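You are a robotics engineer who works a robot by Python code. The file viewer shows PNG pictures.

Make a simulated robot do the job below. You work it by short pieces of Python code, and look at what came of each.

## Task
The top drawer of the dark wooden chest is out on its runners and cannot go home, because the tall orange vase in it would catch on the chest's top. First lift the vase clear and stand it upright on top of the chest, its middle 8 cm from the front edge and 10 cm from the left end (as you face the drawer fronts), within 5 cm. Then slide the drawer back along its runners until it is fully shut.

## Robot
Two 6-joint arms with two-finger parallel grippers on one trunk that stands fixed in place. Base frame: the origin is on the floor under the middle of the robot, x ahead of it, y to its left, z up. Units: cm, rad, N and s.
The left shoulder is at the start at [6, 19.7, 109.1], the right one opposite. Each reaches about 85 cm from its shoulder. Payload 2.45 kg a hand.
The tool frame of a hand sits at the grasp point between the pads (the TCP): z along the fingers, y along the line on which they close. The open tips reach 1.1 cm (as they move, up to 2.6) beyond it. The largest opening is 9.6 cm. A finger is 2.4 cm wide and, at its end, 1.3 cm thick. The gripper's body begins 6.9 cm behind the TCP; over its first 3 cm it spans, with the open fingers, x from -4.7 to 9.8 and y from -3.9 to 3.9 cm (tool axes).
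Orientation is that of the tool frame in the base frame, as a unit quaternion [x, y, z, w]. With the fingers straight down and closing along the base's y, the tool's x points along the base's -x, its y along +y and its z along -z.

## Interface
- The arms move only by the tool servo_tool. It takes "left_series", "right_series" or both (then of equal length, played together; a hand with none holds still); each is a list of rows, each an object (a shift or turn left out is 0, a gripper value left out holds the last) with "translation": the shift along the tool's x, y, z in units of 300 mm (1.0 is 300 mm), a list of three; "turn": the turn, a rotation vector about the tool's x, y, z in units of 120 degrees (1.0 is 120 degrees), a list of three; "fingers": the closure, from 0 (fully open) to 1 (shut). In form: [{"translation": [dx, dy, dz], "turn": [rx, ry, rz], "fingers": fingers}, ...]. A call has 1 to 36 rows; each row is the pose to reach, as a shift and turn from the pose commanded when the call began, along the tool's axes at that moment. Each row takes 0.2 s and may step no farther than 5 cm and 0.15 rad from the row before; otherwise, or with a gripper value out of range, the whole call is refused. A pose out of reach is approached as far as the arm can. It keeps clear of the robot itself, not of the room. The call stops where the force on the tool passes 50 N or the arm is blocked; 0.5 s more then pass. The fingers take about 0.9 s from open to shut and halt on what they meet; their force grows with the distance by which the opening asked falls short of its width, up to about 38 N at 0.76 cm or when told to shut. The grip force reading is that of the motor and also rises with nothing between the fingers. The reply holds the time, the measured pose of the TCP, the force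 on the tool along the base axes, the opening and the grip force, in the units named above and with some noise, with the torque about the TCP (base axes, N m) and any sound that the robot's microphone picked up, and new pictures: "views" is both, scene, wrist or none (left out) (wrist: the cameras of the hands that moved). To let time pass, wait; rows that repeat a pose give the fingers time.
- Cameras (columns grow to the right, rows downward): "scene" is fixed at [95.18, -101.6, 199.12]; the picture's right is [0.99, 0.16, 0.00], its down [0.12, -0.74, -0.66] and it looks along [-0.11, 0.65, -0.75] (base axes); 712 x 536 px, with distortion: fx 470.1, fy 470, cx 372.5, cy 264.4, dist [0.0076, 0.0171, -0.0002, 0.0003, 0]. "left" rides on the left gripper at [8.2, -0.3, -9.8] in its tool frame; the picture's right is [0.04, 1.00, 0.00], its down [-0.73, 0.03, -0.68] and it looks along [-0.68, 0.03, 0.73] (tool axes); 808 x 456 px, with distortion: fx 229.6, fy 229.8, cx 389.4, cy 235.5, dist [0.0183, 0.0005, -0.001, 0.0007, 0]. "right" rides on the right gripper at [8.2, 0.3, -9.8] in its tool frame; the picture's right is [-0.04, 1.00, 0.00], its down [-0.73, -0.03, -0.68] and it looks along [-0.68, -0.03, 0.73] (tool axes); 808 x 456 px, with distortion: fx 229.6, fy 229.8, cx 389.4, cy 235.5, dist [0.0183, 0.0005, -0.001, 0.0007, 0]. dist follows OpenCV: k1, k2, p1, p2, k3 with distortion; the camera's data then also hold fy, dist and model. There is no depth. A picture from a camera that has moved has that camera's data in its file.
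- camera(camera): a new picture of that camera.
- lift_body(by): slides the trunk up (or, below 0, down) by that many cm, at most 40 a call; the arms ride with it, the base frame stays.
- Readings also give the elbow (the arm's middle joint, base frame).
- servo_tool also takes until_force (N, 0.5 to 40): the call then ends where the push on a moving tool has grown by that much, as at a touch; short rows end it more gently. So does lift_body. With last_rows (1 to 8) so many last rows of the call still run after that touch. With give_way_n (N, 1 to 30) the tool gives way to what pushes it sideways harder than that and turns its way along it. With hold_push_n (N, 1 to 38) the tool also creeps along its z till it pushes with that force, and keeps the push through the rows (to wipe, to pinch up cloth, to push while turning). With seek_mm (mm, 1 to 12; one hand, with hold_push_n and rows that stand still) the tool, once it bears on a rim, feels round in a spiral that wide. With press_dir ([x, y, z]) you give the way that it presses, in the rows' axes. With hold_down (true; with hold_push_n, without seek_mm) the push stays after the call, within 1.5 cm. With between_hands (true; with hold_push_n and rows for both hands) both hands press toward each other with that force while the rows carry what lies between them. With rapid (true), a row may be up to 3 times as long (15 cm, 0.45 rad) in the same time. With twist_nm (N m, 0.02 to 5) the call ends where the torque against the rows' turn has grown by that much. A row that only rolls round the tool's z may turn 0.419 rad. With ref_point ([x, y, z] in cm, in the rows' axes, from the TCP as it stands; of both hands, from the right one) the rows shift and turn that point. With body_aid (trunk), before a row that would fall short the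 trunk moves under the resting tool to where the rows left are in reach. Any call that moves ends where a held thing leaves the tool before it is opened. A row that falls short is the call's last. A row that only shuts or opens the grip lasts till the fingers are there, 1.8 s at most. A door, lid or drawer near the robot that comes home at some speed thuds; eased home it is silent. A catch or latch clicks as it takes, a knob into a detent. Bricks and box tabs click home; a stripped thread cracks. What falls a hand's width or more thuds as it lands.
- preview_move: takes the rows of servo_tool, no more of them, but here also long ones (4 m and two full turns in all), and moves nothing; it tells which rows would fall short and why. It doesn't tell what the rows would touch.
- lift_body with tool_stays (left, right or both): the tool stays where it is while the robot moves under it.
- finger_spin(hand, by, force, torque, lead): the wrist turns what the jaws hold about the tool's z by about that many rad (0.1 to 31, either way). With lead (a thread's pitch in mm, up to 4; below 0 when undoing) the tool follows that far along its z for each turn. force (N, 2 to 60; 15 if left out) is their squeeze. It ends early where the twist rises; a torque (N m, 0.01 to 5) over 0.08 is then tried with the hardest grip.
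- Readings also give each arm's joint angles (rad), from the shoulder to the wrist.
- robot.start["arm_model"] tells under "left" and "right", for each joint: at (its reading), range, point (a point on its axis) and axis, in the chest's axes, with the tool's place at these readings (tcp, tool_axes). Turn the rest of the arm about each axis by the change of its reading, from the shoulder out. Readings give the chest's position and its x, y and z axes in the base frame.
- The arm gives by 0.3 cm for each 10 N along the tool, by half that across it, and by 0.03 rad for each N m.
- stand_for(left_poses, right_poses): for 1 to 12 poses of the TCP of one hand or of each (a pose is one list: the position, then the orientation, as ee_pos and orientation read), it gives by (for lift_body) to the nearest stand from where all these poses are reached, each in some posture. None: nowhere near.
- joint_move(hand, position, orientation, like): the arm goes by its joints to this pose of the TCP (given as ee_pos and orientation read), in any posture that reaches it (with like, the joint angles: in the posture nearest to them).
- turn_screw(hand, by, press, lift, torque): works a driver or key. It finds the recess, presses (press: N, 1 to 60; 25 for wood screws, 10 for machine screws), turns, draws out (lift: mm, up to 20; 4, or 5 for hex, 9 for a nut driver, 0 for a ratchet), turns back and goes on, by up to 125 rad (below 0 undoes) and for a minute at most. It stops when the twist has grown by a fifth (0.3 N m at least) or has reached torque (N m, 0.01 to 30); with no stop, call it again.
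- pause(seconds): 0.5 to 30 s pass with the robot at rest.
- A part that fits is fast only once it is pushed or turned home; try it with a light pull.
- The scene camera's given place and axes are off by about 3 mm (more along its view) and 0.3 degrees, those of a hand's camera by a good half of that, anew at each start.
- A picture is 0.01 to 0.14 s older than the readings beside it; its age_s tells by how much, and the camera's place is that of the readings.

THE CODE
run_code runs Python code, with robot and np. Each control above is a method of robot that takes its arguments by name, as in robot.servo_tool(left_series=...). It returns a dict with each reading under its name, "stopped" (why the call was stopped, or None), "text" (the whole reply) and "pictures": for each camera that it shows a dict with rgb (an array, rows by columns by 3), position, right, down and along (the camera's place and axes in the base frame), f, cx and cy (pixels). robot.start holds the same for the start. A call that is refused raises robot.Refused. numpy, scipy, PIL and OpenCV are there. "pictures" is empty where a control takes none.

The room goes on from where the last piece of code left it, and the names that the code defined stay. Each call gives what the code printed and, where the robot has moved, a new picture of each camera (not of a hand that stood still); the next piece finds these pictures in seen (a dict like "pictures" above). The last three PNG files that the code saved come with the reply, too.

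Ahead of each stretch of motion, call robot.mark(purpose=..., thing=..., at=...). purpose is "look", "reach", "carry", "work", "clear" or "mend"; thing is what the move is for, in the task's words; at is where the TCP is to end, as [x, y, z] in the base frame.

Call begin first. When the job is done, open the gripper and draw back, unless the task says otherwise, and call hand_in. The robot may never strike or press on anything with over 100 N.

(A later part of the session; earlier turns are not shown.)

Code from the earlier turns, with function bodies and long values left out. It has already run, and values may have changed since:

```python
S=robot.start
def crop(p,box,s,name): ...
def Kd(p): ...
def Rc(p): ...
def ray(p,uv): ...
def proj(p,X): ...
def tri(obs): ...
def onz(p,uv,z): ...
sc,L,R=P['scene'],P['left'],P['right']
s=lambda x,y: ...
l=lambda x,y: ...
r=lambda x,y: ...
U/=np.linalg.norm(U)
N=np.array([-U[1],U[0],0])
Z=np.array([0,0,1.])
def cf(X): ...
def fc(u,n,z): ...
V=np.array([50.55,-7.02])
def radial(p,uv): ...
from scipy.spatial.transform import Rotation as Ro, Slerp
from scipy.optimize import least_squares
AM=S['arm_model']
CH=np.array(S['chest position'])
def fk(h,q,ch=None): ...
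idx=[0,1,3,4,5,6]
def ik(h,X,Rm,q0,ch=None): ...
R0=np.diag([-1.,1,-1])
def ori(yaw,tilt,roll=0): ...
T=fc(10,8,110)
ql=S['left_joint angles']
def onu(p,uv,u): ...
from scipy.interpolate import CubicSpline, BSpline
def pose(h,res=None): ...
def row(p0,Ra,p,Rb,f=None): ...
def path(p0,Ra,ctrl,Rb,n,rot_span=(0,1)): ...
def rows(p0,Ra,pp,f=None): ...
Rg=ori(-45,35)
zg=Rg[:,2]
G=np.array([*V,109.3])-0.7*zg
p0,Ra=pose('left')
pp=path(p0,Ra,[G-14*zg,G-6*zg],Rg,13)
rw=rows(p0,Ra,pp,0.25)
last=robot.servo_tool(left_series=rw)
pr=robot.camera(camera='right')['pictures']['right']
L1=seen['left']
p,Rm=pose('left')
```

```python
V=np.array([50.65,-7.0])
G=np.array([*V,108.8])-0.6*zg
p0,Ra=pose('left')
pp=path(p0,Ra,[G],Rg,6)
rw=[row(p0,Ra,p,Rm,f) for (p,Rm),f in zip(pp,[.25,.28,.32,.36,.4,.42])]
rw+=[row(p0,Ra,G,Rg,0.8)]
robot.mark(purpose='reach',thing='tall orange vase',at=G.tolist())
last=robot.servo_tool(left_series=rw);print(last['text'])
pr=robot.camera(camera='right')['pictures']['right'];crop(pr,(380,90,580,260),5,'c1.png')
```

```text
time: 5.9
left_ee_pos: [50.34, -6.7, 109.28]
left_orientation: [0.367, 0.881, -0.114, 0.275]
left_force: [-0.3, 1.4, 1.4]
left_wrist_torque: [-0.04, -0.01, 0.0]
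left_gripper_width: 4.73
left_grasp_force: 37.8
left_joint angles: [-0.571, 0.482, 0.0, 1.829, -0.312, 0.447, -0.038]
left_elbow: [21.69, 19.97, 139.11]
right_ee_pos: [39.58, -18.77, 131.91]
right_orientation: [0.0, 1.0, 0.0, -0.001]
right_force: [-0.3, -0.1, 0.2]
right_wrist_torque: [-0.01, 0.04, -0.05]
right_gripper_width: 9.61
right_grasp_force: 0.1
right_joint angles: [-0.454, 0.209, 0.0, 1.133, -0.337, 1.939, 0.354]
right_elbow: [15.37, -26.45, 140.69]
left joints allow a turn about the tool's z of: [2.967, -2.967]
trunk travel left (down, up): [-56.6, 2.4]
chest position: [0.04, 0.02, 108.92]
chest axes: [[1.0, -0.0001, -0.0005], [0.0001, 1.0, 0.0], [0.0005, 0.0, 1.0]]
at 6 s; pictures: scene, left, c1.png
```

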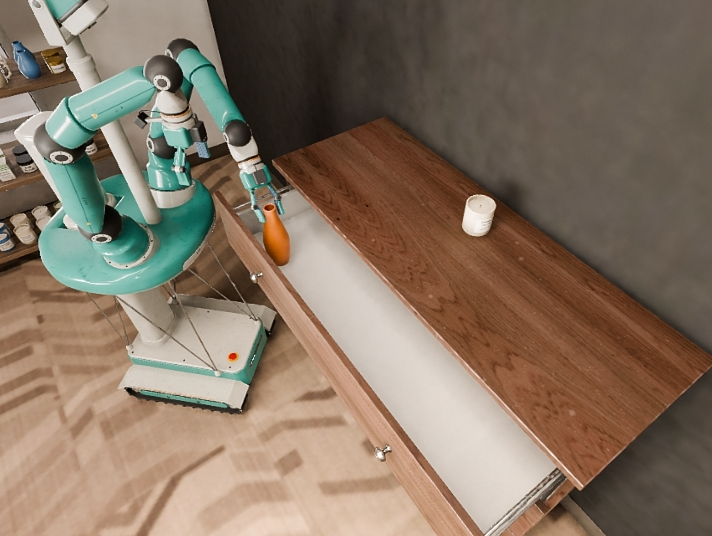

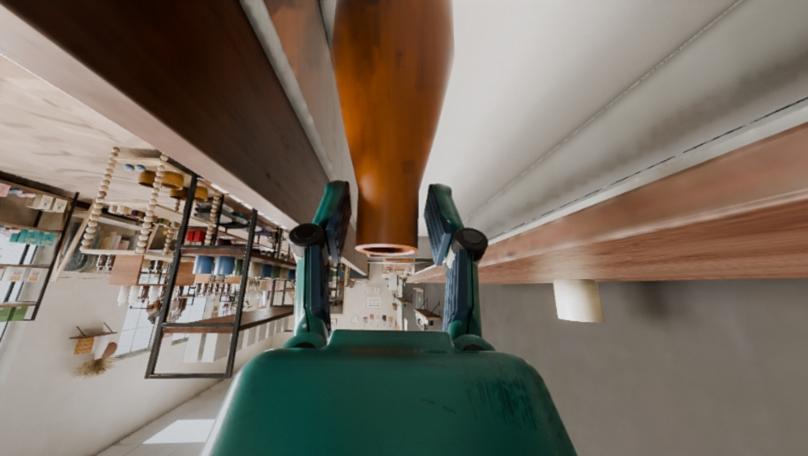

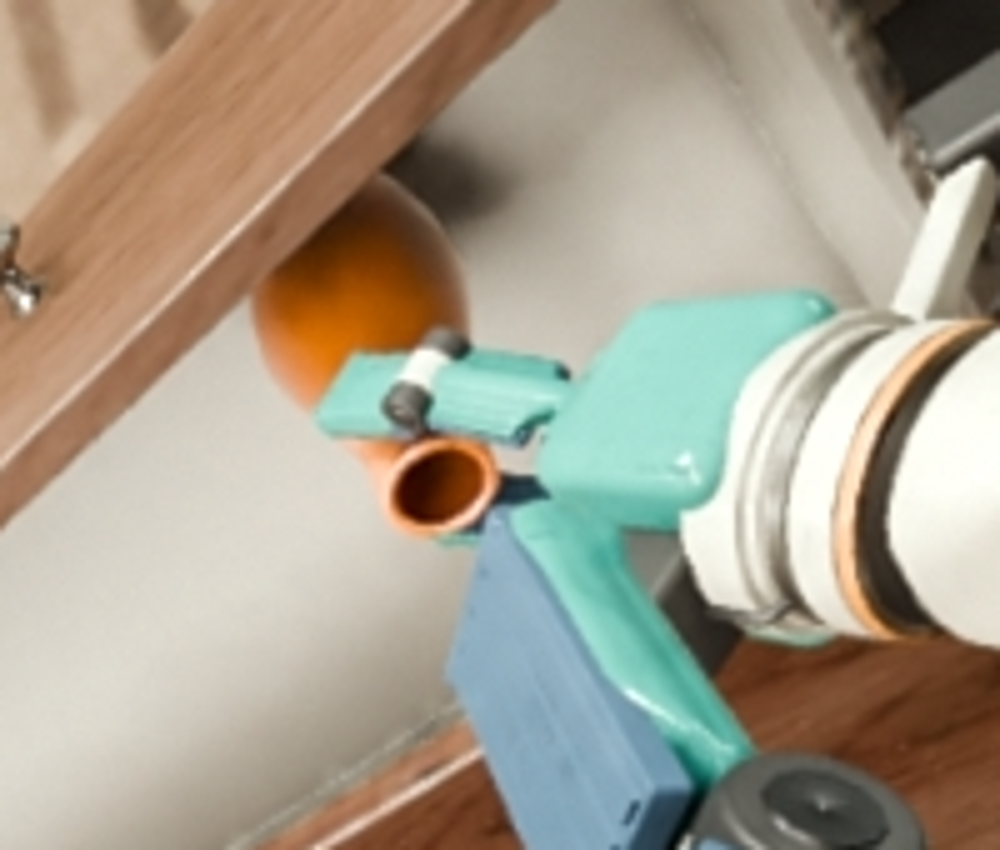

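```python
c=robot.camera(camera='left');print(c['text']);L2=c['pictures']['left'];crop(L2,(280,120,500,300),5,'c1.png')
c2=robot.camera(camera='scene');crop(c2['pictures']['scene'],(225,160,325,280),8,'c2.png')
```

```text
taken
at 6 s; pictures: c1.png, c2.png
```

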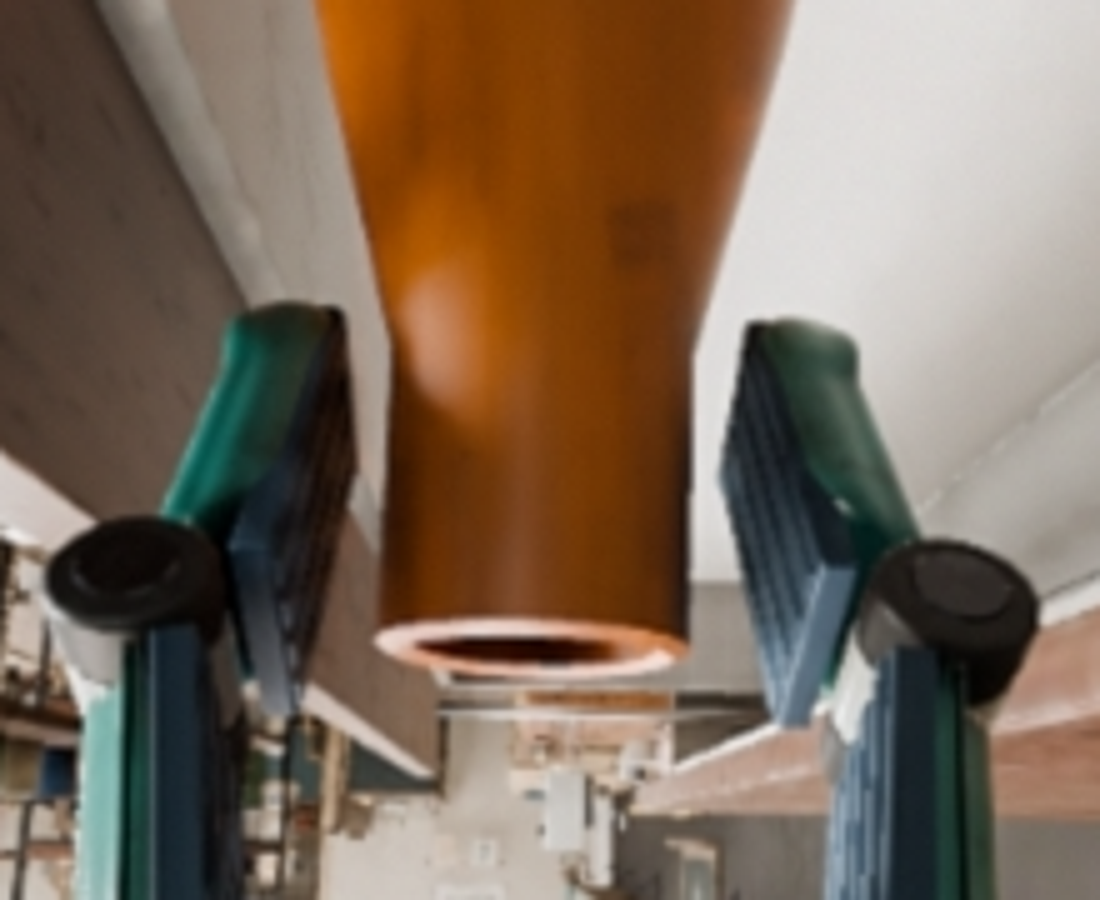

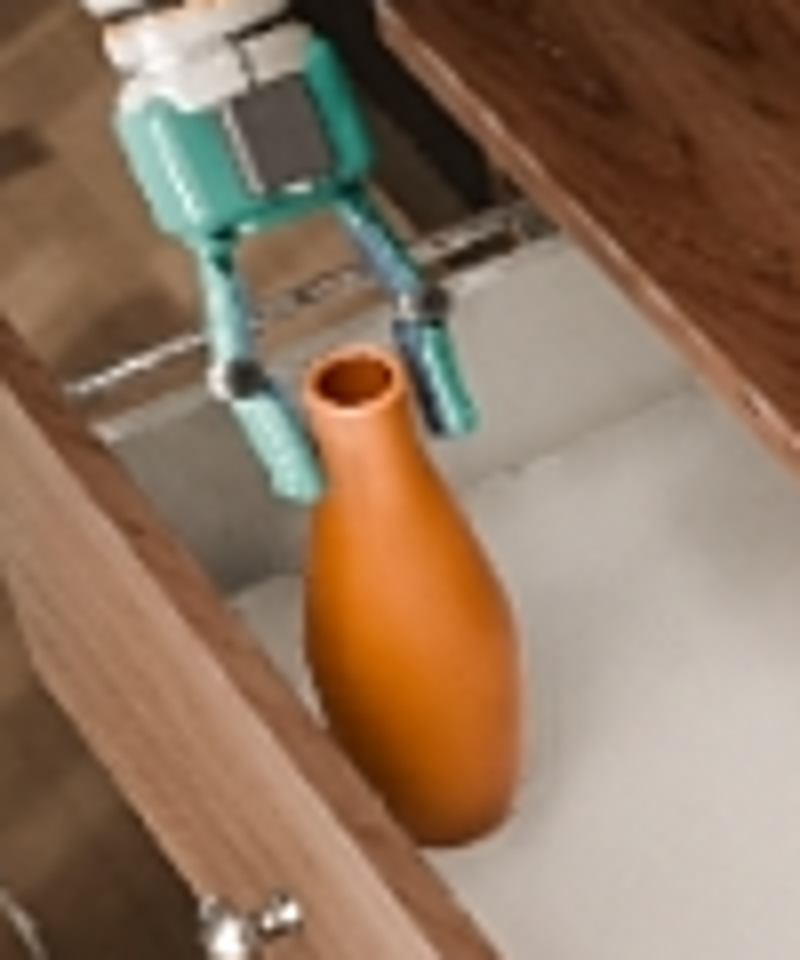

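```python
robot.mark(purpose='carry',thing='tall orange vase',at=[56.5,14.0,130.3])
pp=path(G,Rg,[G+3*Z],Rg,4)
last=robot.servo_tool(left_series=rows(G,Rg,pp));print(last['text'])
L3=robot.camera(camera='left')['pictures']['left'];crop(L3,(280,120,500,300),5,'c1.png')
c2=robot.camera(camera='scene');crop(c2['pictures']['scene'],(225,160,325,280),8,'c2.png')
```

```text
time: 7.2
left_ee_pos: [50.46, -6.81, 112.21]
left_orientation: [0.367, 0.881, -0.116, 0.275]
left_force: [0.1, -0.6, -3.8]
left_wrist_torque: [0.02, 0.04, 0.02]
left_gripper_width: 4.73
left_grasp_force: 37.8
left_joint angles: [-0.59, 0.45, 0.0, 1.77, -0.276, 0.534, -0.066]
left_elbow: [20.75, 20.15, 139.05]
right_ee_pos: [39.63, -18.78, 131.9]
right_orientation: [0.0, 1.0, 0.0, -0.001]
right_force: [-0.8, -0.8, -0.3]
right_wrist_torque: [-0.01, 0.06, -0.03]
right_gripper_width: 9.61
right_grasp_force: 0.0
right_joint angles: [-0.454, 0.209, 0.0, 1.131, -0.337, 1.939, 0.354]
right_elbow: [15.37, -26.45, 140.69]
left joints allow a turn about the tool's z of: [2.967, -2.967]
trunk travel left (down, up): [-56.6, 2.4]
chest position: [0.08, 0.01, 108.92]
chest axes: [[1.0, -0.0001, -0.0009], [0.0001, 1.0, 0.0001], [0.0009, -0.0001, 1.0]]
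at 7 s; pictures: scene, left, c1.png, c2.png
```

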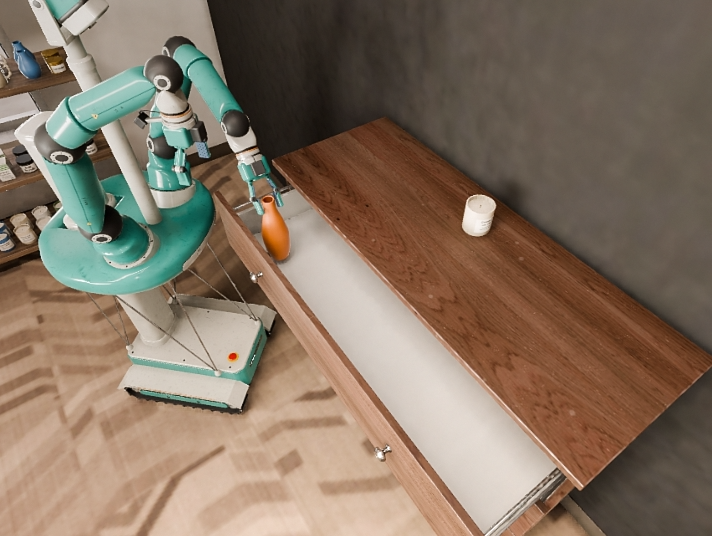

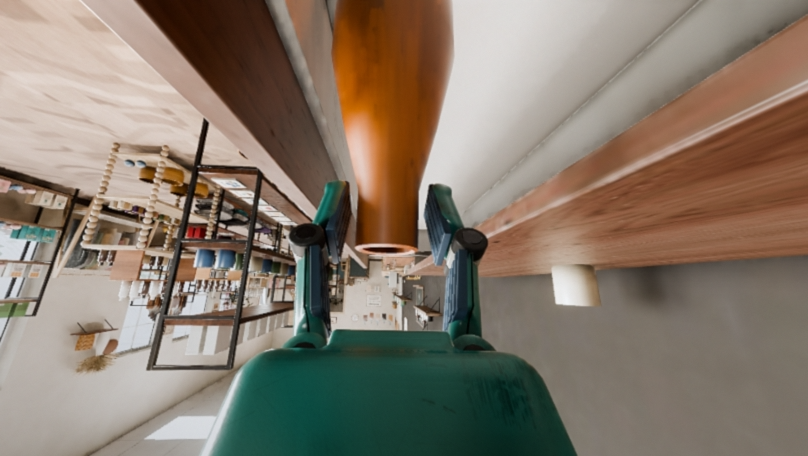

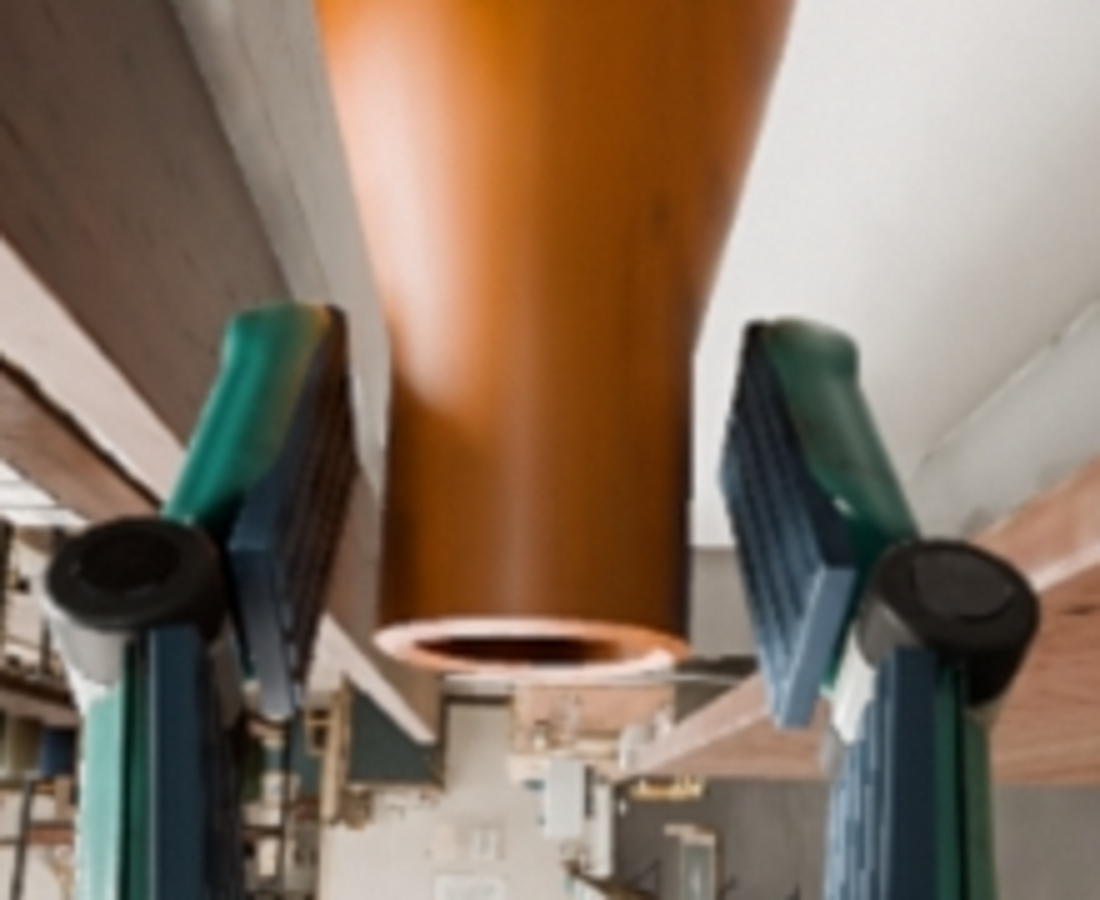

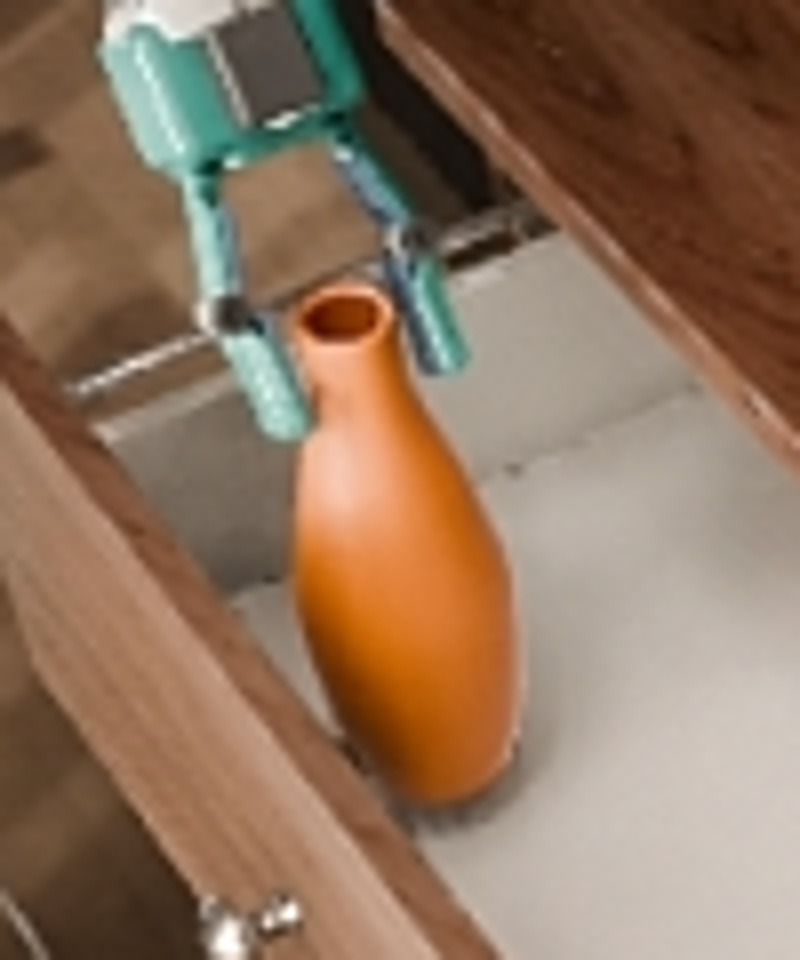

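```python
Rp=ori(-25,35)
off=Rp@Rg.T@(G-np.array([*V,G[2]]))
Tp=np.array([T[0],T[1],133.0])+off
p0=G+3*Z
pp=path(p0,Rg,[np.array([G[0],G[1],128])+0.5*N,np.array([G[0],G[1],135.8])+2*N-U,np.array([Tp[0],Tp[1],136])-1*N,Tp],Rp,24,rot_span=(0.3,1))
print(np.array([cf(p) for p,_ in pp]))
rw=rows(p0,Rg,pp)
pv=robot.preview_move(left_series=rw)['text'];print(pv)
ok=all(p[2]>132.9 for p,_ in pp if cf(p)[1]>-6.5)
if ok and 'every row is in reach' in pv:
    last=robot.servo_tool(left_series=rw);print(last['text'])
    pr=robot.camera(camera='right')['pictures']['right'];crop(pr,(500,100,808,456),3,'c1.png')
    ps=robot.camera(camera='scene')['pictures']['scene'];crop(ps,(250,50,400,200),6,'c2.png')
```

```text
[[ 20.07 -11.1  112.47]
 [ 20.07 -11.09 113.01]
 [ 20.07 -11.06 113.91]
 [ 20.07 -11.01 115.13]
 [ 20.06 -10.96 116.68]
 [ 20.05 -10.88 118.51]
 [ 20.03 -10.79 120.59]
 [ 19.99 -10.67 122.9 ]
 [ 19.94 -10.53 125.38]
 [ 19.85 -10.33 128.01]
 [ 19.69 -10.05 130.71]
 [ 19.21  -9.28 133.29]
 [ 18.05  -7.34 134.83]
 [ 16.71  -5.08 135.54]
 [ 15.38  -2.83 135.83]
 [ 14.12  -0.68 135.9 ]
 [ 12.96   1.31 135.85]
 [ 11.94   3.13 135.67]
 [ 11.08   4.71 135.35]
 [ 10.4    6.01 134.88]
 [  9.96   6.98 134.28]
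 [  9.74   7.56 133.64]
 [  9.68   7.82 133.17]
 [  9.68   7.88 133.  ]]
every row is in reach
time: 12.4
left_ee_pos: [56.45, 14.1, 132.96]
left_orientation: [0.209, 0.931, -0.064, 0.293]
left_force: [-0.9, -1.2, -4.4]
left_wrist_torque: [0.05, 0.03, 0.03]
left_gripper_width: 4.73
left_grasp_force: 37.7
left_joint angles: [-0.363, 0.333, 0.0, 1.04, -0.25, 1.276, -0.164]
left_elbow: [19.61, 25.51, 139.46]
right_ee_pos: [39.62, -18.78, 131.9]
right_orientation: [0.0, 1.0, 0.0, -0.001]
right_force: [-0.3, -0.4, -0.3]
right_wrist_torque: [0.02, 0.02, -0.01]
right_gripper_width: 9.61
right_grasp_force: 0.1
right_joint angles: [-0.454, 0.209, 0.0, 1.133, -0.337, 1.939, 0.354]
right_elbow: [15.37, -26.45, 140.69]
left joints allow a turn about the tool's z of: [2.793, -3.142]
trunk travel left (down, up): [-56.6, 2.4]
chest position: [0.08, 0.01, 108.92]
chest axes: [[1.0, 0.0, -0.0008], [0.0, 1.0, 0.0], [0.0008, 0.0, 1.0]]
at 12 s; pictures: scene, left, c1.png, c2.png
```

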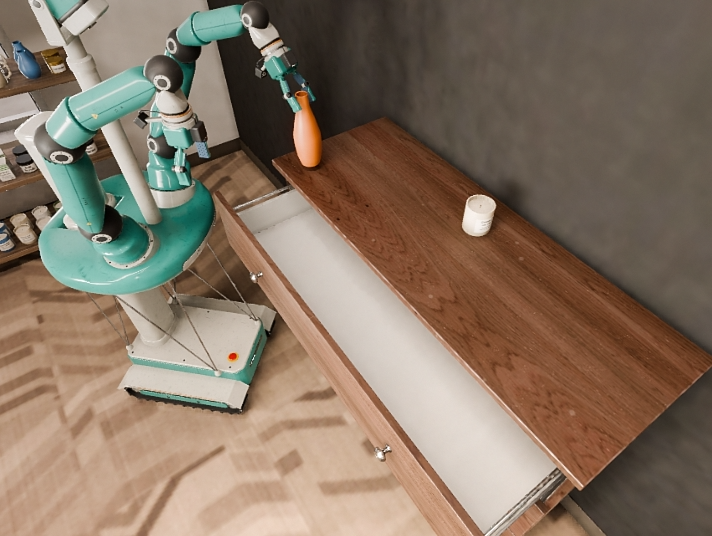

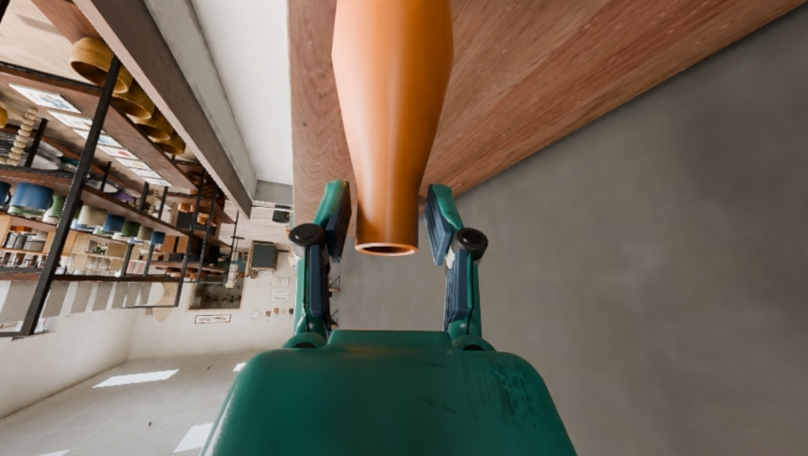

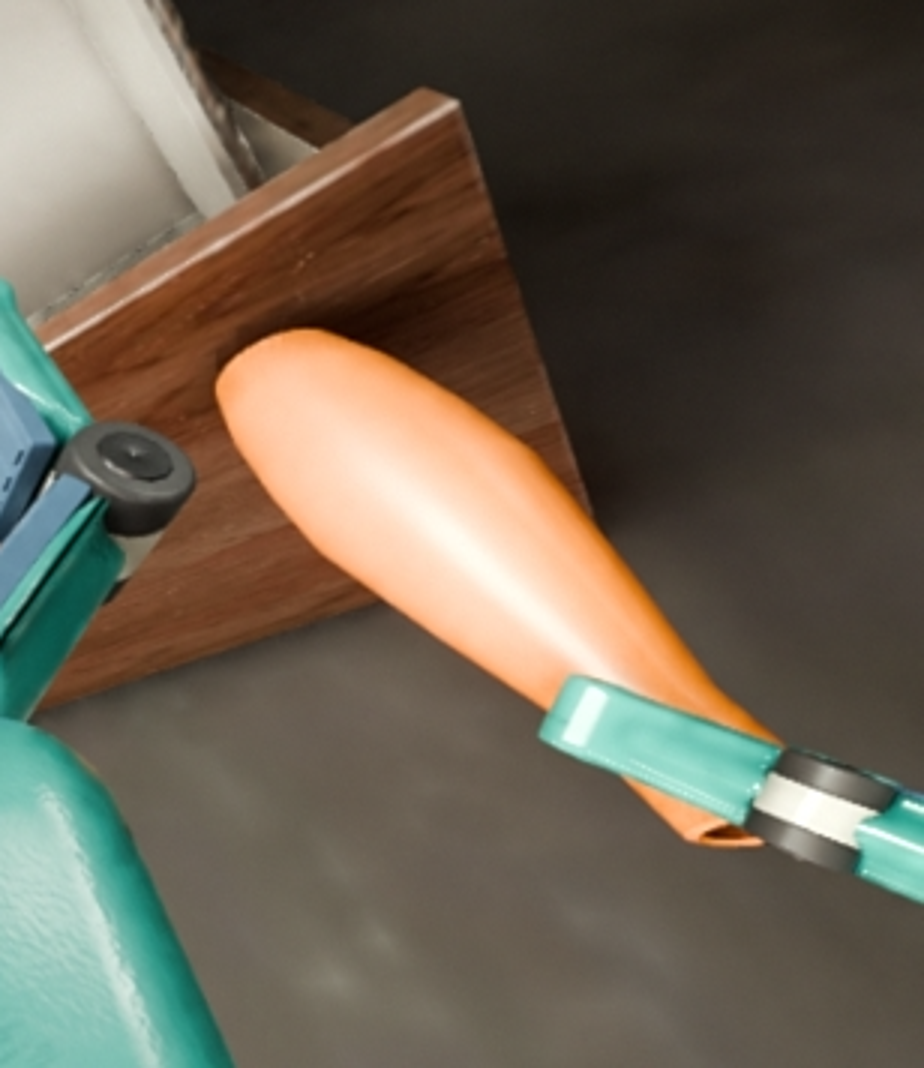

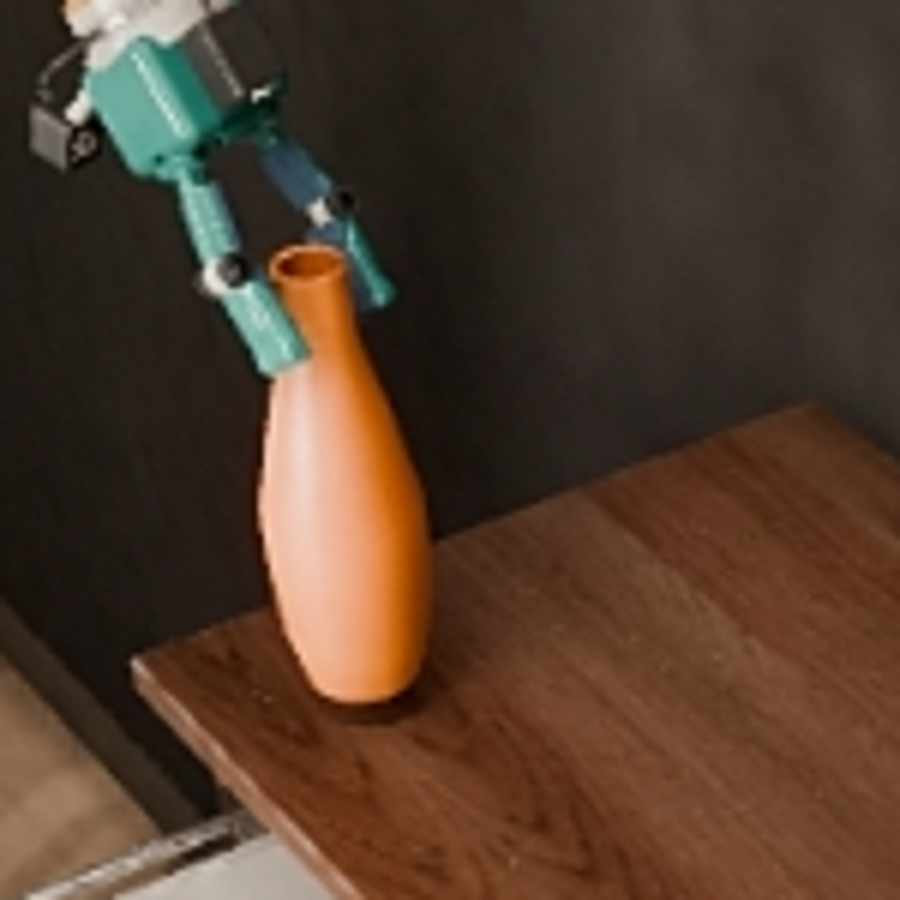

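```python
dz=np.cumsum([.4,.4,.3,.3]+[.2]*12)
last=robot.servo_tool(left_series=[row(Tp,Rp,Tp-d*Z,Rp) for d in dz],until_force=3.0);print(last['text'])
pr=robot.camera(camera='right')['pictures']['right'];crop(pr,(500,100,808,456),3,'c1.png')
ps=robot.camera(camera='scene')['pictures']['scene'];crop(ps,(250,50,400,200),6,'c2.png')
```

```text
time: 15.0
left_ee_pos: [56.58, 14.07, 130.74]
left_orientation: [0.209, 0.931, -0.063, 0.293]
left_force: [0.5, -0.6, -2.4]
left_wrist_torque: [0.05, -0.05, -0.02]
left_gripper_width: 4.73
left_grasp_force: 37.8
left_joint angles: [-0.344, 0.3, 0.0, 1.166, -0.25, 1.182, -0.159]
left_elbow: [18.59, 25.96, 140.02]
right_ee_pos: [39.6, -18.78, 131.9]
right_orientation: [0.0, 1.0, 0.0, -0.001]
right_force: [-0.5, 0.0, -0.2]
right_wrist_torque: [0.03, -0.03, 0.01]
right_gripper_width: 9.61
right_grasp_force: 0.1
right_joint angles: [-0.454, 0.209, 0.0, 1.133, -0.337, 1.939, 0.354]
right_elbow: [15.37, -26.45, 140.69]
left joints allow a turn about the tool's z of: [2.793, -3.142]
trunk travel left (down, up): [-56.6, 2.4]
chest position: [0.06, 0.02, 108.92]
chest axes: [[1.0, 0.0, -0.0006], [0.0, 1.0, 0.0], [0.0006, 0.0, 1.0]]
stopped in row 11 (left hand): the force on the tool changed by as much as was asked; the commanded pose now lies on the row's line, as far along as the tool got
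at 15 s; pictures: scene, left, c1.png, c2.png
```

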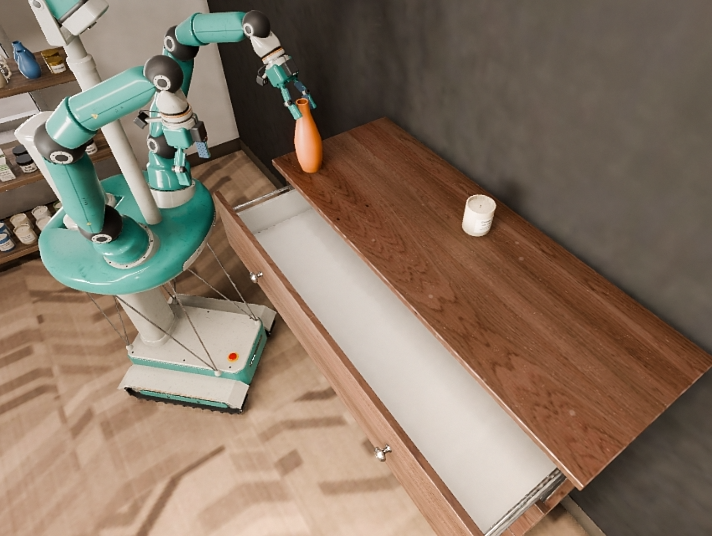

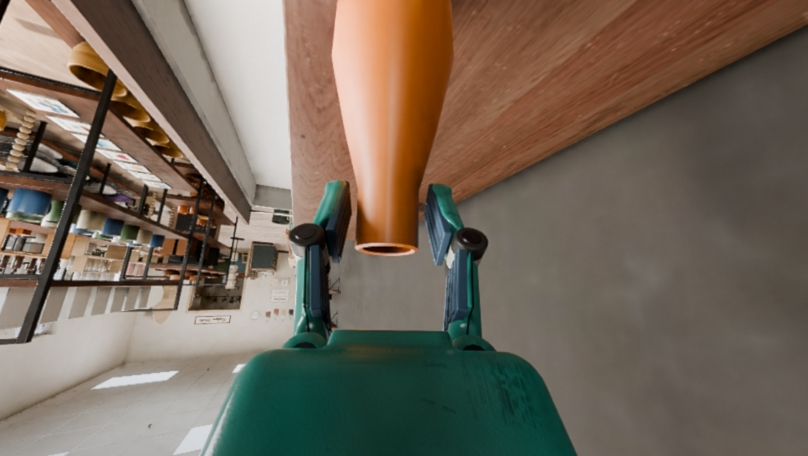

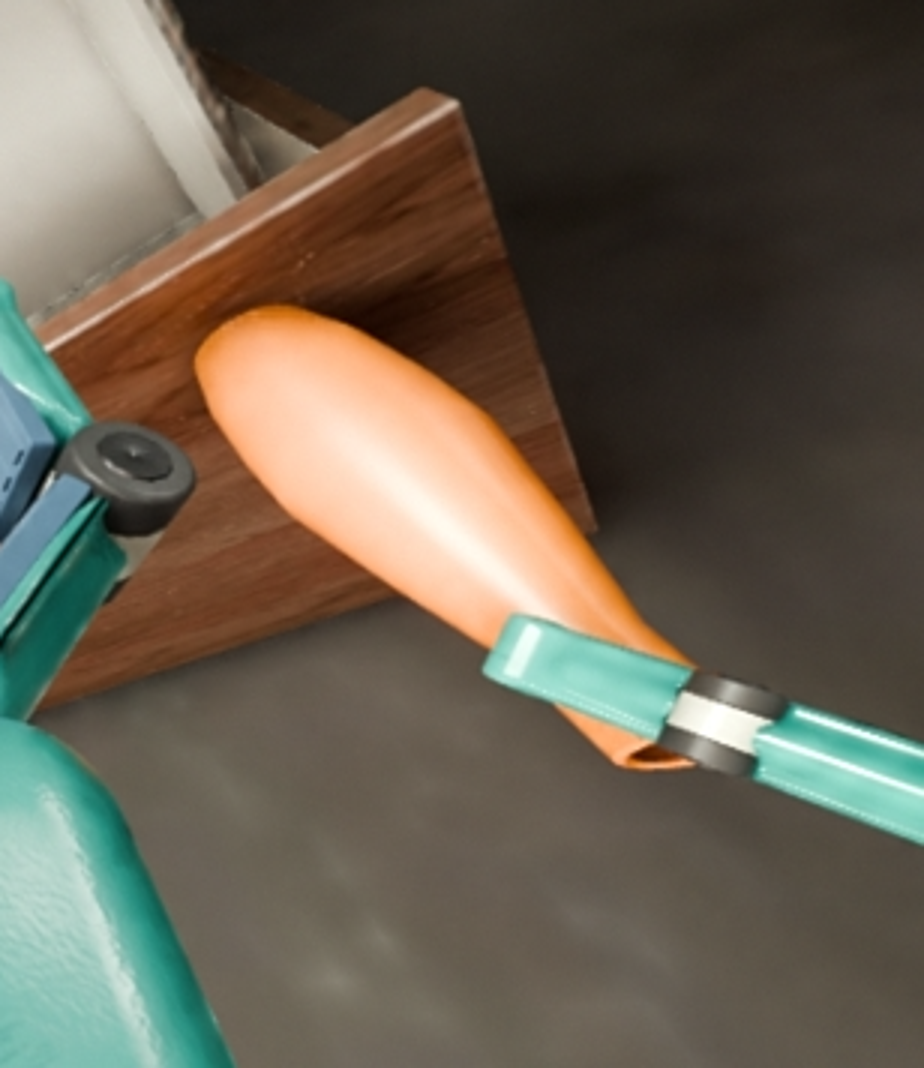

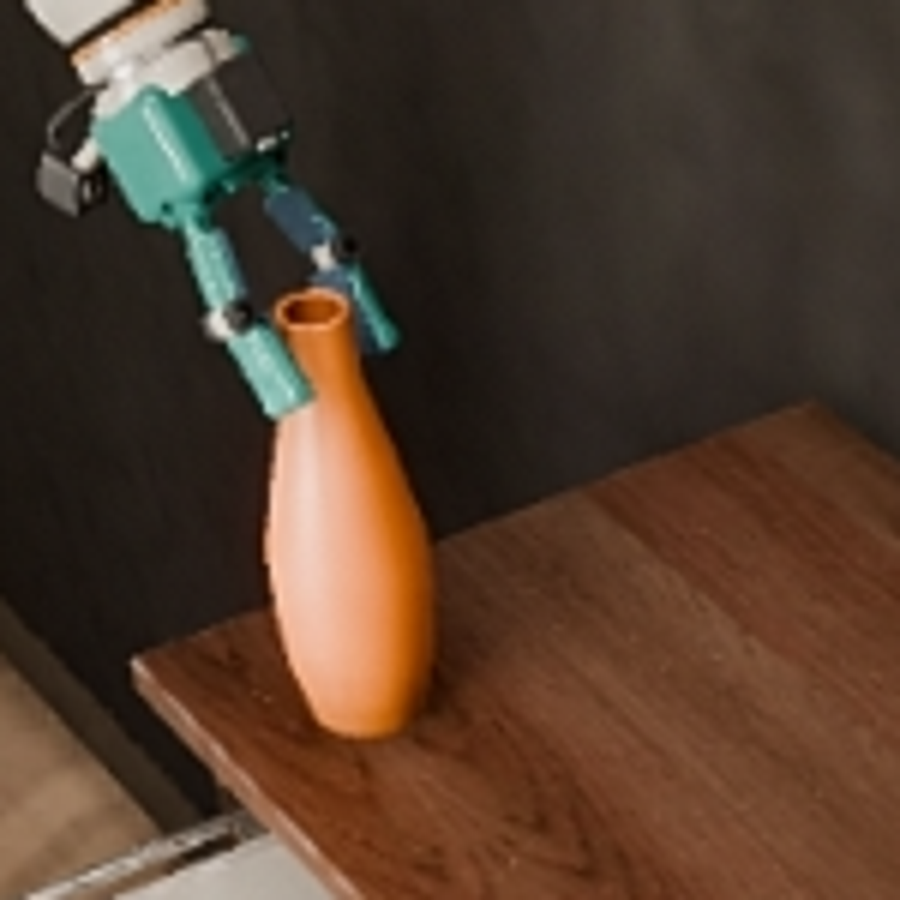

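```python
p0,_=pose('left');zp=Rp[:,2]
E=np.array([45,17.0,138])
robot.mark(purpose='clear',thing='tall orange vase',at=E.tolist())
p1=p0-0.1*Z
rw=[row(p0,Rp,p1,Rp,f) for f in (0.5,0.42,0.3,0.15)]
pp=path(p1,Rp,[p1-7*zp,E],Rp,9)
rw+=rows(p0,Rp,pp,0.0)
print(robot.preview_move(left_series=rw)['text'])
last=robot.servo_tool(left_series=rw);print(last['text'])
pr=robot.camera(camera='right')['pictures']['right'];crop(pr,(500,100,808,456),3,'c1.png')
ps=robot.camera(camera='scene')['pictures']['scene'];crop(ps,(250,50,400,200),6,'c2.png')
qr=last['right_joint angles']
for u in (40,45,50):
  for yaw,tilt in ((45,60),(30,60),(30,70),(20,70)):
    for n in (-27,-1):
        q,e=ik('right',fc(u,n,101),ori(yaw,tilt),qr);pts=fk('right',q)[2]
        print(u,yaw,tilt,n,q,round(e,2),cf(pts[3]),cf(pts[5]))
```

```text
every row is in reach
time: 18.5
left_ee_pos: [44.95, 17.01, 137.92]
left_orientation: [0.209, 0.931, -0.063, 0.293]
left_force: [-0.5, -0.1, 0.9]
left_wrist_torque: [-0.01, 0.0, -0.02]
left_gripper_width: 9.6
left_grasp_force: 0.0
left_joint angles: [-0.464, 0.03, 0.0, 1.237, -0.291, 1.405, -0.096]
left_elbow: [10.09, 29.17, 141.27]
right_ee_pos: [39.57, -18.77, 131.91]
right_orientation: [0.0, 1.0, 0.0, -0.001]
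right_force: [0.2, 0.2, 0.0]
right_wrist_torque: [0.04, -0.02, 0.02]
right_gripper_width: 9.61
right_grasp_force: 0.2
right_joint angles: [-0.454, 0.209, 0.0, 1.133, -0.337, 1.939, 0.354]
right_elbow: [15.37, -26.45, 140.69]
left joints allow a turn about the tool's z of: [2.793, -2.967]
trunk travel left (down, up): [-56.6, 2.4]
chest position: [0.04, 0.02, 108.92]
chest axes: [[1.0, 0.0, -0.0004], [0.0, 1.0, 0.0], [0.0004, 0.0, 1.0]]
40 45 60 -27 [ 0.61  0.45  0.    1.87  1.14  0.84 -2.34] 0.0 [ 21.84 -55.03 132.49] [ 40.04 -46.19 112.08]
40 45 60 -1 [ 0.12  0.85  0.    1.36  1.15  0.54 -1.94] 0.0 [ 23.98 -39.28 126.35] [ 40.04 -20.19 112.08]
40 30 60 -27 [ 0.57  0.37  0.    2.08  1.55  0.65 -2.57] 0.0 [ 19.79 -55.31 134.38] [ 35.07 -45.55 112.08]
40 30 60 -1 [ 0.05  0.78  0.    1.56 -1.33 -0.28  0.71] 0.0 [ 22.28 -39.25 128.65] [ 35.06 -19.54 112.08]
40 30 70 -27 [ 0.64  0.43  0.    2.11  1.72  0.85 -2.8 ] 0.0 [ 21.55 -55.68 132.68] [ 34.65 -47.13 108.57]
40 30 70 -1 [ 0.09  0.81  0.    1.63 -0.95 -0.51  0.3 ] 0.0 [ 23.24 -39.47 127.54] [ 34.64 -21.12 108.58]
40 20 70 -27 [ 0.59  0.4   0.    2.23 -1.08 -0.82  0.13] 0.0 [ 20.65 -55.24 133.61] [ 31.23 -45.89 108.58]
40 20 70 -1 [ 0.03  0.8   0.    1.71 -0.43 -0.52 -0.09] 0.0 [ 22.07 -38.53 128.44] [ 31.23 -19.89 108.58]
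45 45 60 -27 [ 0.62  0.55  0.    1.64  1.04  0.92 -2.2 ] 0.0 [ 24.1  -54.29 130.03] [ 45.04 -46.19 112.08]
45 45 60 -1 [ 0.17  0.96  0.    1.09  0.94  0.67 -1.73] 0.0 [ 25.6  -38.43 122.83] [ 45.04 -20.19 112.08]
45 30 60 -27 [ 0.59  0.46  0.    1.87  1.39  0.67 -2.38] 0.0 [ 21.95 -54.71 132.42] [ 40.07 -45.55 112.08]
45 30 60 -1 [ 0.11  0.86  0.    1.34  1.33  0.33 -1.97] 0.0 [ 23.96 -38.83 126.04] [ 40.07 -19.55 112.08]
45 30 70 -27 [ 0.65  0.51  0.    1.9  -1.55 -0.85  0.52] 0.0 [ 23.34 -55.21 130.82] [ 39.64 -47.12 108.58]
45 30 70 -1 [ 0.15  0.88  0.    1.42 -1.26 -0.48  0.6 ] 0.0 [ 24.76 -39.31 125.12] [ 39.64 -21.12 108.58]
45 20 70 -27 [ 0.61  0.47  0.    2.04 -1.22 -0.78  0.3 ] 0.0 [ 22.29 -54.9  132.04] [ 36.23 -45.89 108.58]
45 20 70 -1 [ 0.09  0.85  0.    1.53 -0.68 -0.43  0.14] 0.0 [ 23.64 -38.63 126.37] [ 36.23 -19.89 108.58]
50 45 60 -27 [ 0.64  0.67  0.    1.37  0.95  1.01 -2.06] 0.0 [ 26.43 -53.36 126.83] [ 50.04 -46.19 112.08]
50 45 60 -1 [ 0.21  1.14  0.    0.66  0.76  0.86 -1.5 ] 0.0 [ 26.99 -36.69 116.87] [ 50.04 -20.19 112.08]
50 30 60 -27 [ 0.61  0.56  0.    1.64  1.23  0.72 -2.19] 0.0 [ 24.19 -53.97 129.95] [ 45.07 -45.55 112.08]
50 30 60 -1 [ 0.16  0.97  0.    1.06  0.96  0.44 -1.6 ] 0.0 [ 25.56 -37.95 122.42] [ 45.07 -19.55 112.08]
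50 30 70 -27 [ 0.66  0.6   0.    1.67 -1.68 -0.86  0.7 ] 0.0 [ 25.26 -54.58 128.45] [ 44.64 -47.12 108.58]
50 30 70 -1 [ 0.2   0.98  0.    1.16 -1.6  -0.5   0.96] 0.0 [ 26.21 -38.74 121.85] [ 44.64 -21.12 108.58]
50 20 70 -27 [ 0.63  0.55  0.    1.82 -1.37 -0.75  0.49] 0.0 [ 24.09 -54.39 130.03] [ 41.23 -45.89 108.58]
50 20 70 -1 [ 0.15  0.93  0.    1.3  -1.05 -0.37  0.5 ] 0.0 [ 25.14 -38.33 123.64] [ 41.23 -19.89 108.58]
at 19 s; pictures: scene, left, c1.png, c2.png
```

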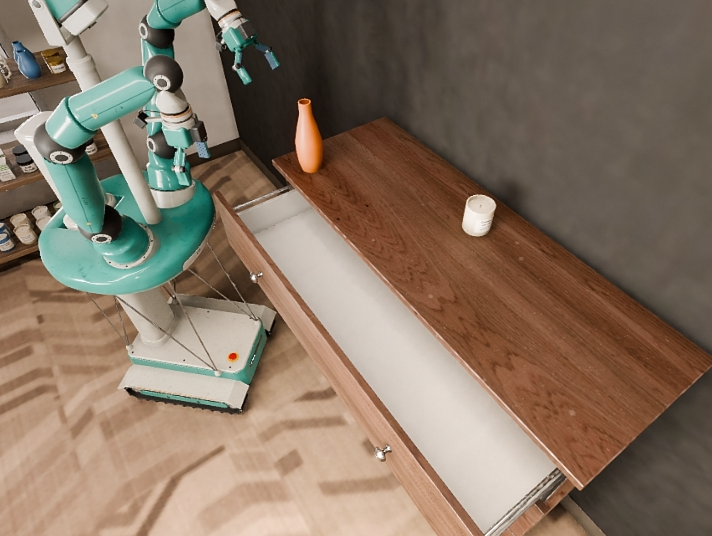

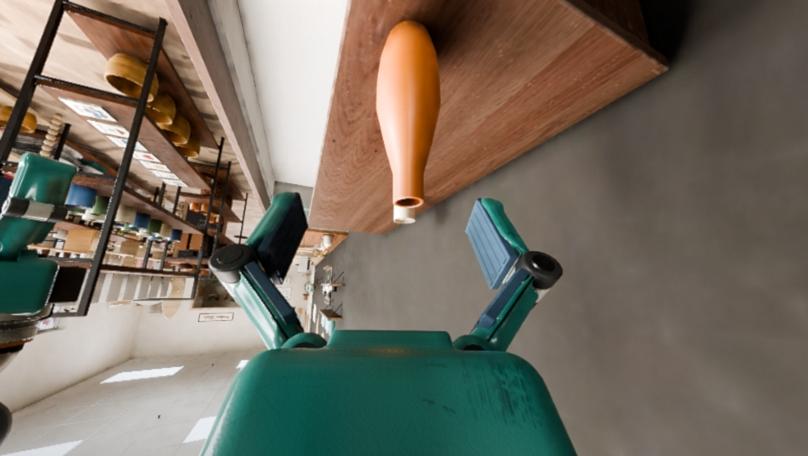

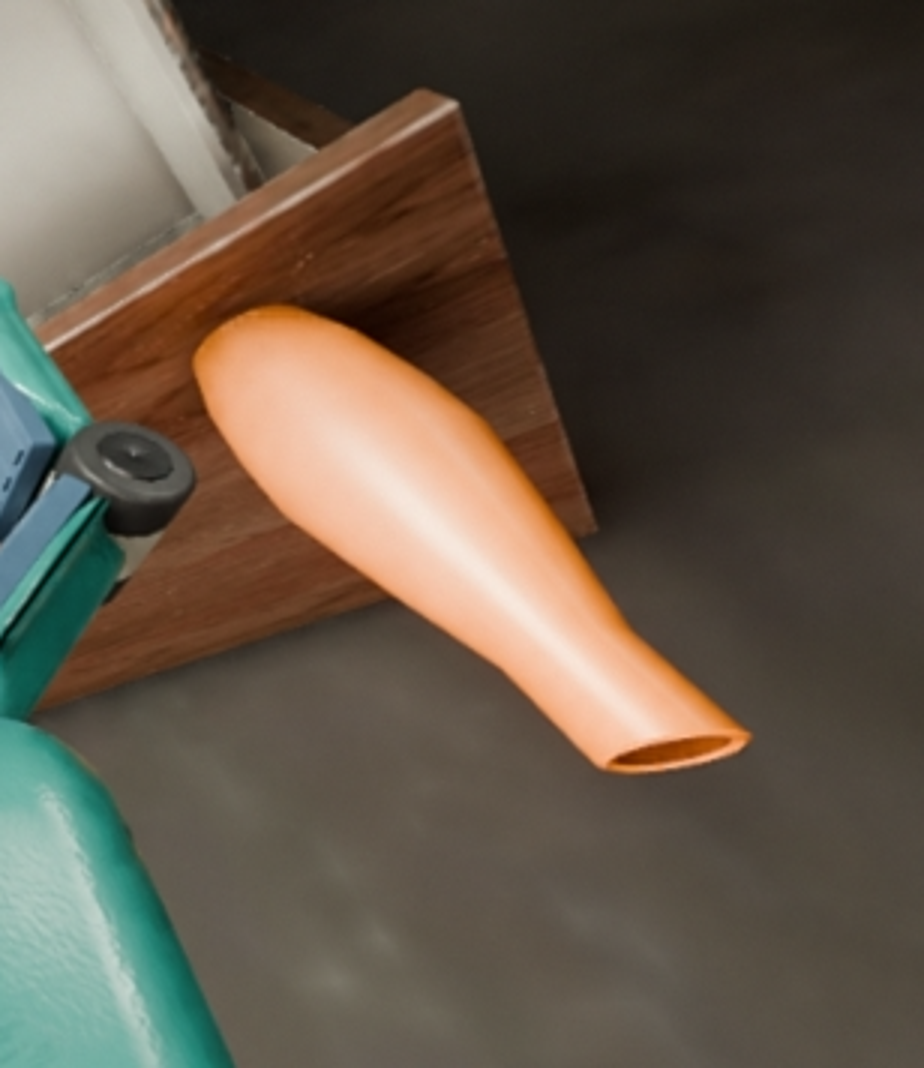

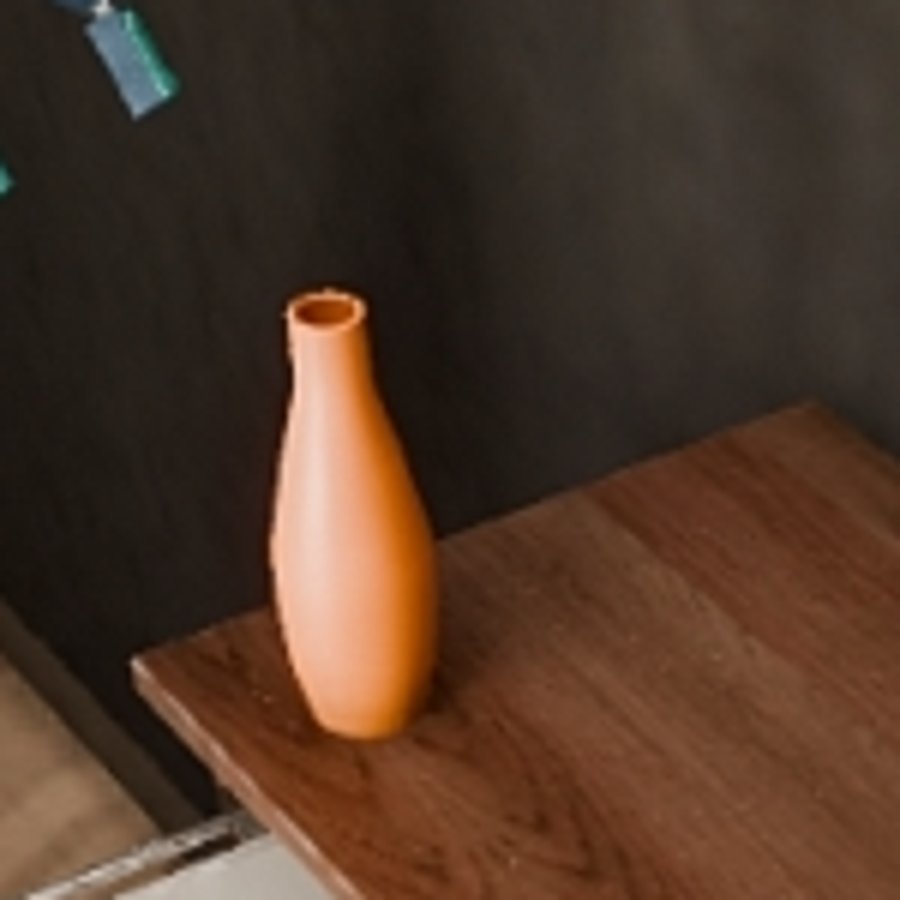

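```python
X,e=tri([(ps,(250+326/6-.5,50+311/6-.5)),(pr,(500+675/3-.5,100+751/3-.5)),(seen['left'],(408,202))]);print('vase mouth u,n,z',cf(X),e)
Rd=ori(38,58)
p0,Ra=pose('right')
A=fc(48,-25.5,100.5)
pp=path(p0,Ra,[fc(46,-36,103),A],Rd,18,rot_span=(0,.92))
q=qr;emax=0
for p,Rm in pp:
    q,e=ik('right',p,Rm,q);emax=max(e,emax);print(cf(p),q,round(e,2))
for n in (-20,-10,0,2):
    q,e=ik('right',fc(48,n,100.5),Rd,q);emax=max(e,emax);print(n,q,round(e,2))
rw=[row(p0,Ra,p,Rm,min(1,(i+1)/12)) for i,(p,Rm) in enumerate(pp)]
pv=robot.preview_move(right_series=rw+[row(p0,Ra,fc(48,2,100.5),Rd)])['text'];print(pv)
if emax<.1 and 'every row is in reach' in pv:
    robot.mark(purpose='reach',thing='top drawer of the dark wooden chest',at=A.tolist())
    last=robot.servo_tool(right_series=rw);print(last['text'])
```

```text
vase mouth u,n,z [ 10.36   8.12 131.92] [array([ 0.8, -0.5]), array([ 2.1, -0. ]), array([-2. , -1.2])]
[ 21.14 -27.34 131.66] [-0.44  0.2   0.    1.15 -0.34  1.92  0.34] 0.0
[ 21.77 -27.56 130.93] [-0.42  0.17  0.    1.2  -0.34  1.86  0.32] 0.0
[ 22.81 -27.91 129.74] [-0.38  0.13  0.    1.28 -0.33  1.77  0.27] 0.0
[ 24.22 -28.36 128.11] [-0.33  0.08  0.    1.38 -0.33  1.65  0.2 ] 0.0
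[ 25.96 -28.89 126.11] [-0.25  0.03  0.    1.49 -0.31  1.51  0.1 ] 0.0
[ 27.98 -29.47 123.78] [-0.15 -0.01  0.    1.6  -0.27  1.34 -0.03] 0.0
[ 30.22 -30.03 121.19] [-0.03 -0.04  0.    1.7  -0.2   1.16 -0.2 ] 0.0
[ 32.62 -30.55 118.42] [ 0.11 -0.04  0.    1.78 -0.09  0.98 -0.42] 0.0
[ 35.1  -30.95 115.55] [ 0.24 -0.01  0.    1.84  0.08  0.83 -0.71] 0.0
[ 37.59 -31.19 112.67] [ 0.37  0.05  0.    1.87  0.31  0.73 -1.05] 0.0
[ 40.   -31.2  109.87] [ 0.47  0.14  0.    1.86  0.55  0.7  -1.4 ] 0.0
[ 42.26 -30.92 107.25] [ 0.55  0.24  0.    1.83  0.76  0.71 -1.7 ] 0.0
[ 44.26 -30.29 104.92] [ 0.6   0.34  0.    1.78  0.91  0.75 -1.92] 0.0
[ 45.89 -29.29 103.01] [ 0.62  0.44  0.    1.71  1.01  0.8  -2.07] 0.0
[ 47.03 -27.99 101.66] [ 0.62  0.52  0.    1.65  1.06  0.82 -2.14] 0.0
[ 47.67 -26.71 100.91] [ 0.6   0.56  0.    1.62  1.07  0.81 -2.13] 0.0
[ 47.93 -25.82 100.58] [ 0.59  0.58  0.    1.6   1.07  0.79 -2.12] 0.0
[ 48.  -25.5 100.5] [ 0.58  0.58  0.    1.59  1.08  0.79 -2.12] 0.0
-20 [ 0.47  0.64  0.    1.53  1.09  0.71 -2.06] 0.0
-10 [ 0.3   0.79  0.    1.33  1.04  0.61 -1.87] 0.0
0 [ 0.15  1.01  0.    0.97  0.82  0.59 -1.53] 0.0
2 [ 0.13  1.08  0.    0.85  0.76  0.61 -1.44] 0.0
every row is in reach
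time: 22.6
left_ee_pos: [44.97, 17.1, 138.0]
left_orientation: [0.21, 0.931, -0.064, 0.291]
left_force: [1.0, -0.1, 0.7]
left_wrist_torque: [-0.01, 0.03, 0.01]
left_gripper_width: 9.6
left_grasp_force: 0.0
left_joint angles: [-0.461, 0.031, 0.0, 1.236, -0.29, 1.407, -0.099]
left_elbow: [10.09, 29.17, 141.27]
right_ee_pos: [60.01, -36.66, 100.49]
right_orientation: [-0.285, 0.827, 0.16, 0.458]
right_force: [-0.1, -0.6, -0.1]
right_wrist_torque: [-0.02, 0.01, 0.02]
right_gripper_width: 0.0
right_grasp_force: 30.8
right_joint angles: [0.578, 0.581, 0.0, 1.588, 1.072, 0.791, -2.11]
right_elbow: [24.06, -39.46, 129.62]
right joints allow a turn about the tool's z of: [5.061, -0.873]
trunk travel left (down, up): [-56.6, 2.4]
chest position: [0.04, 0.01, 108.92]
chest axes: [[1.0, 0.0001, -0.0005], [-0.0001, 1.0, 0.0], [0.0005, 0.0, 1.0]]
at 23 s; pictures: scene, right
```

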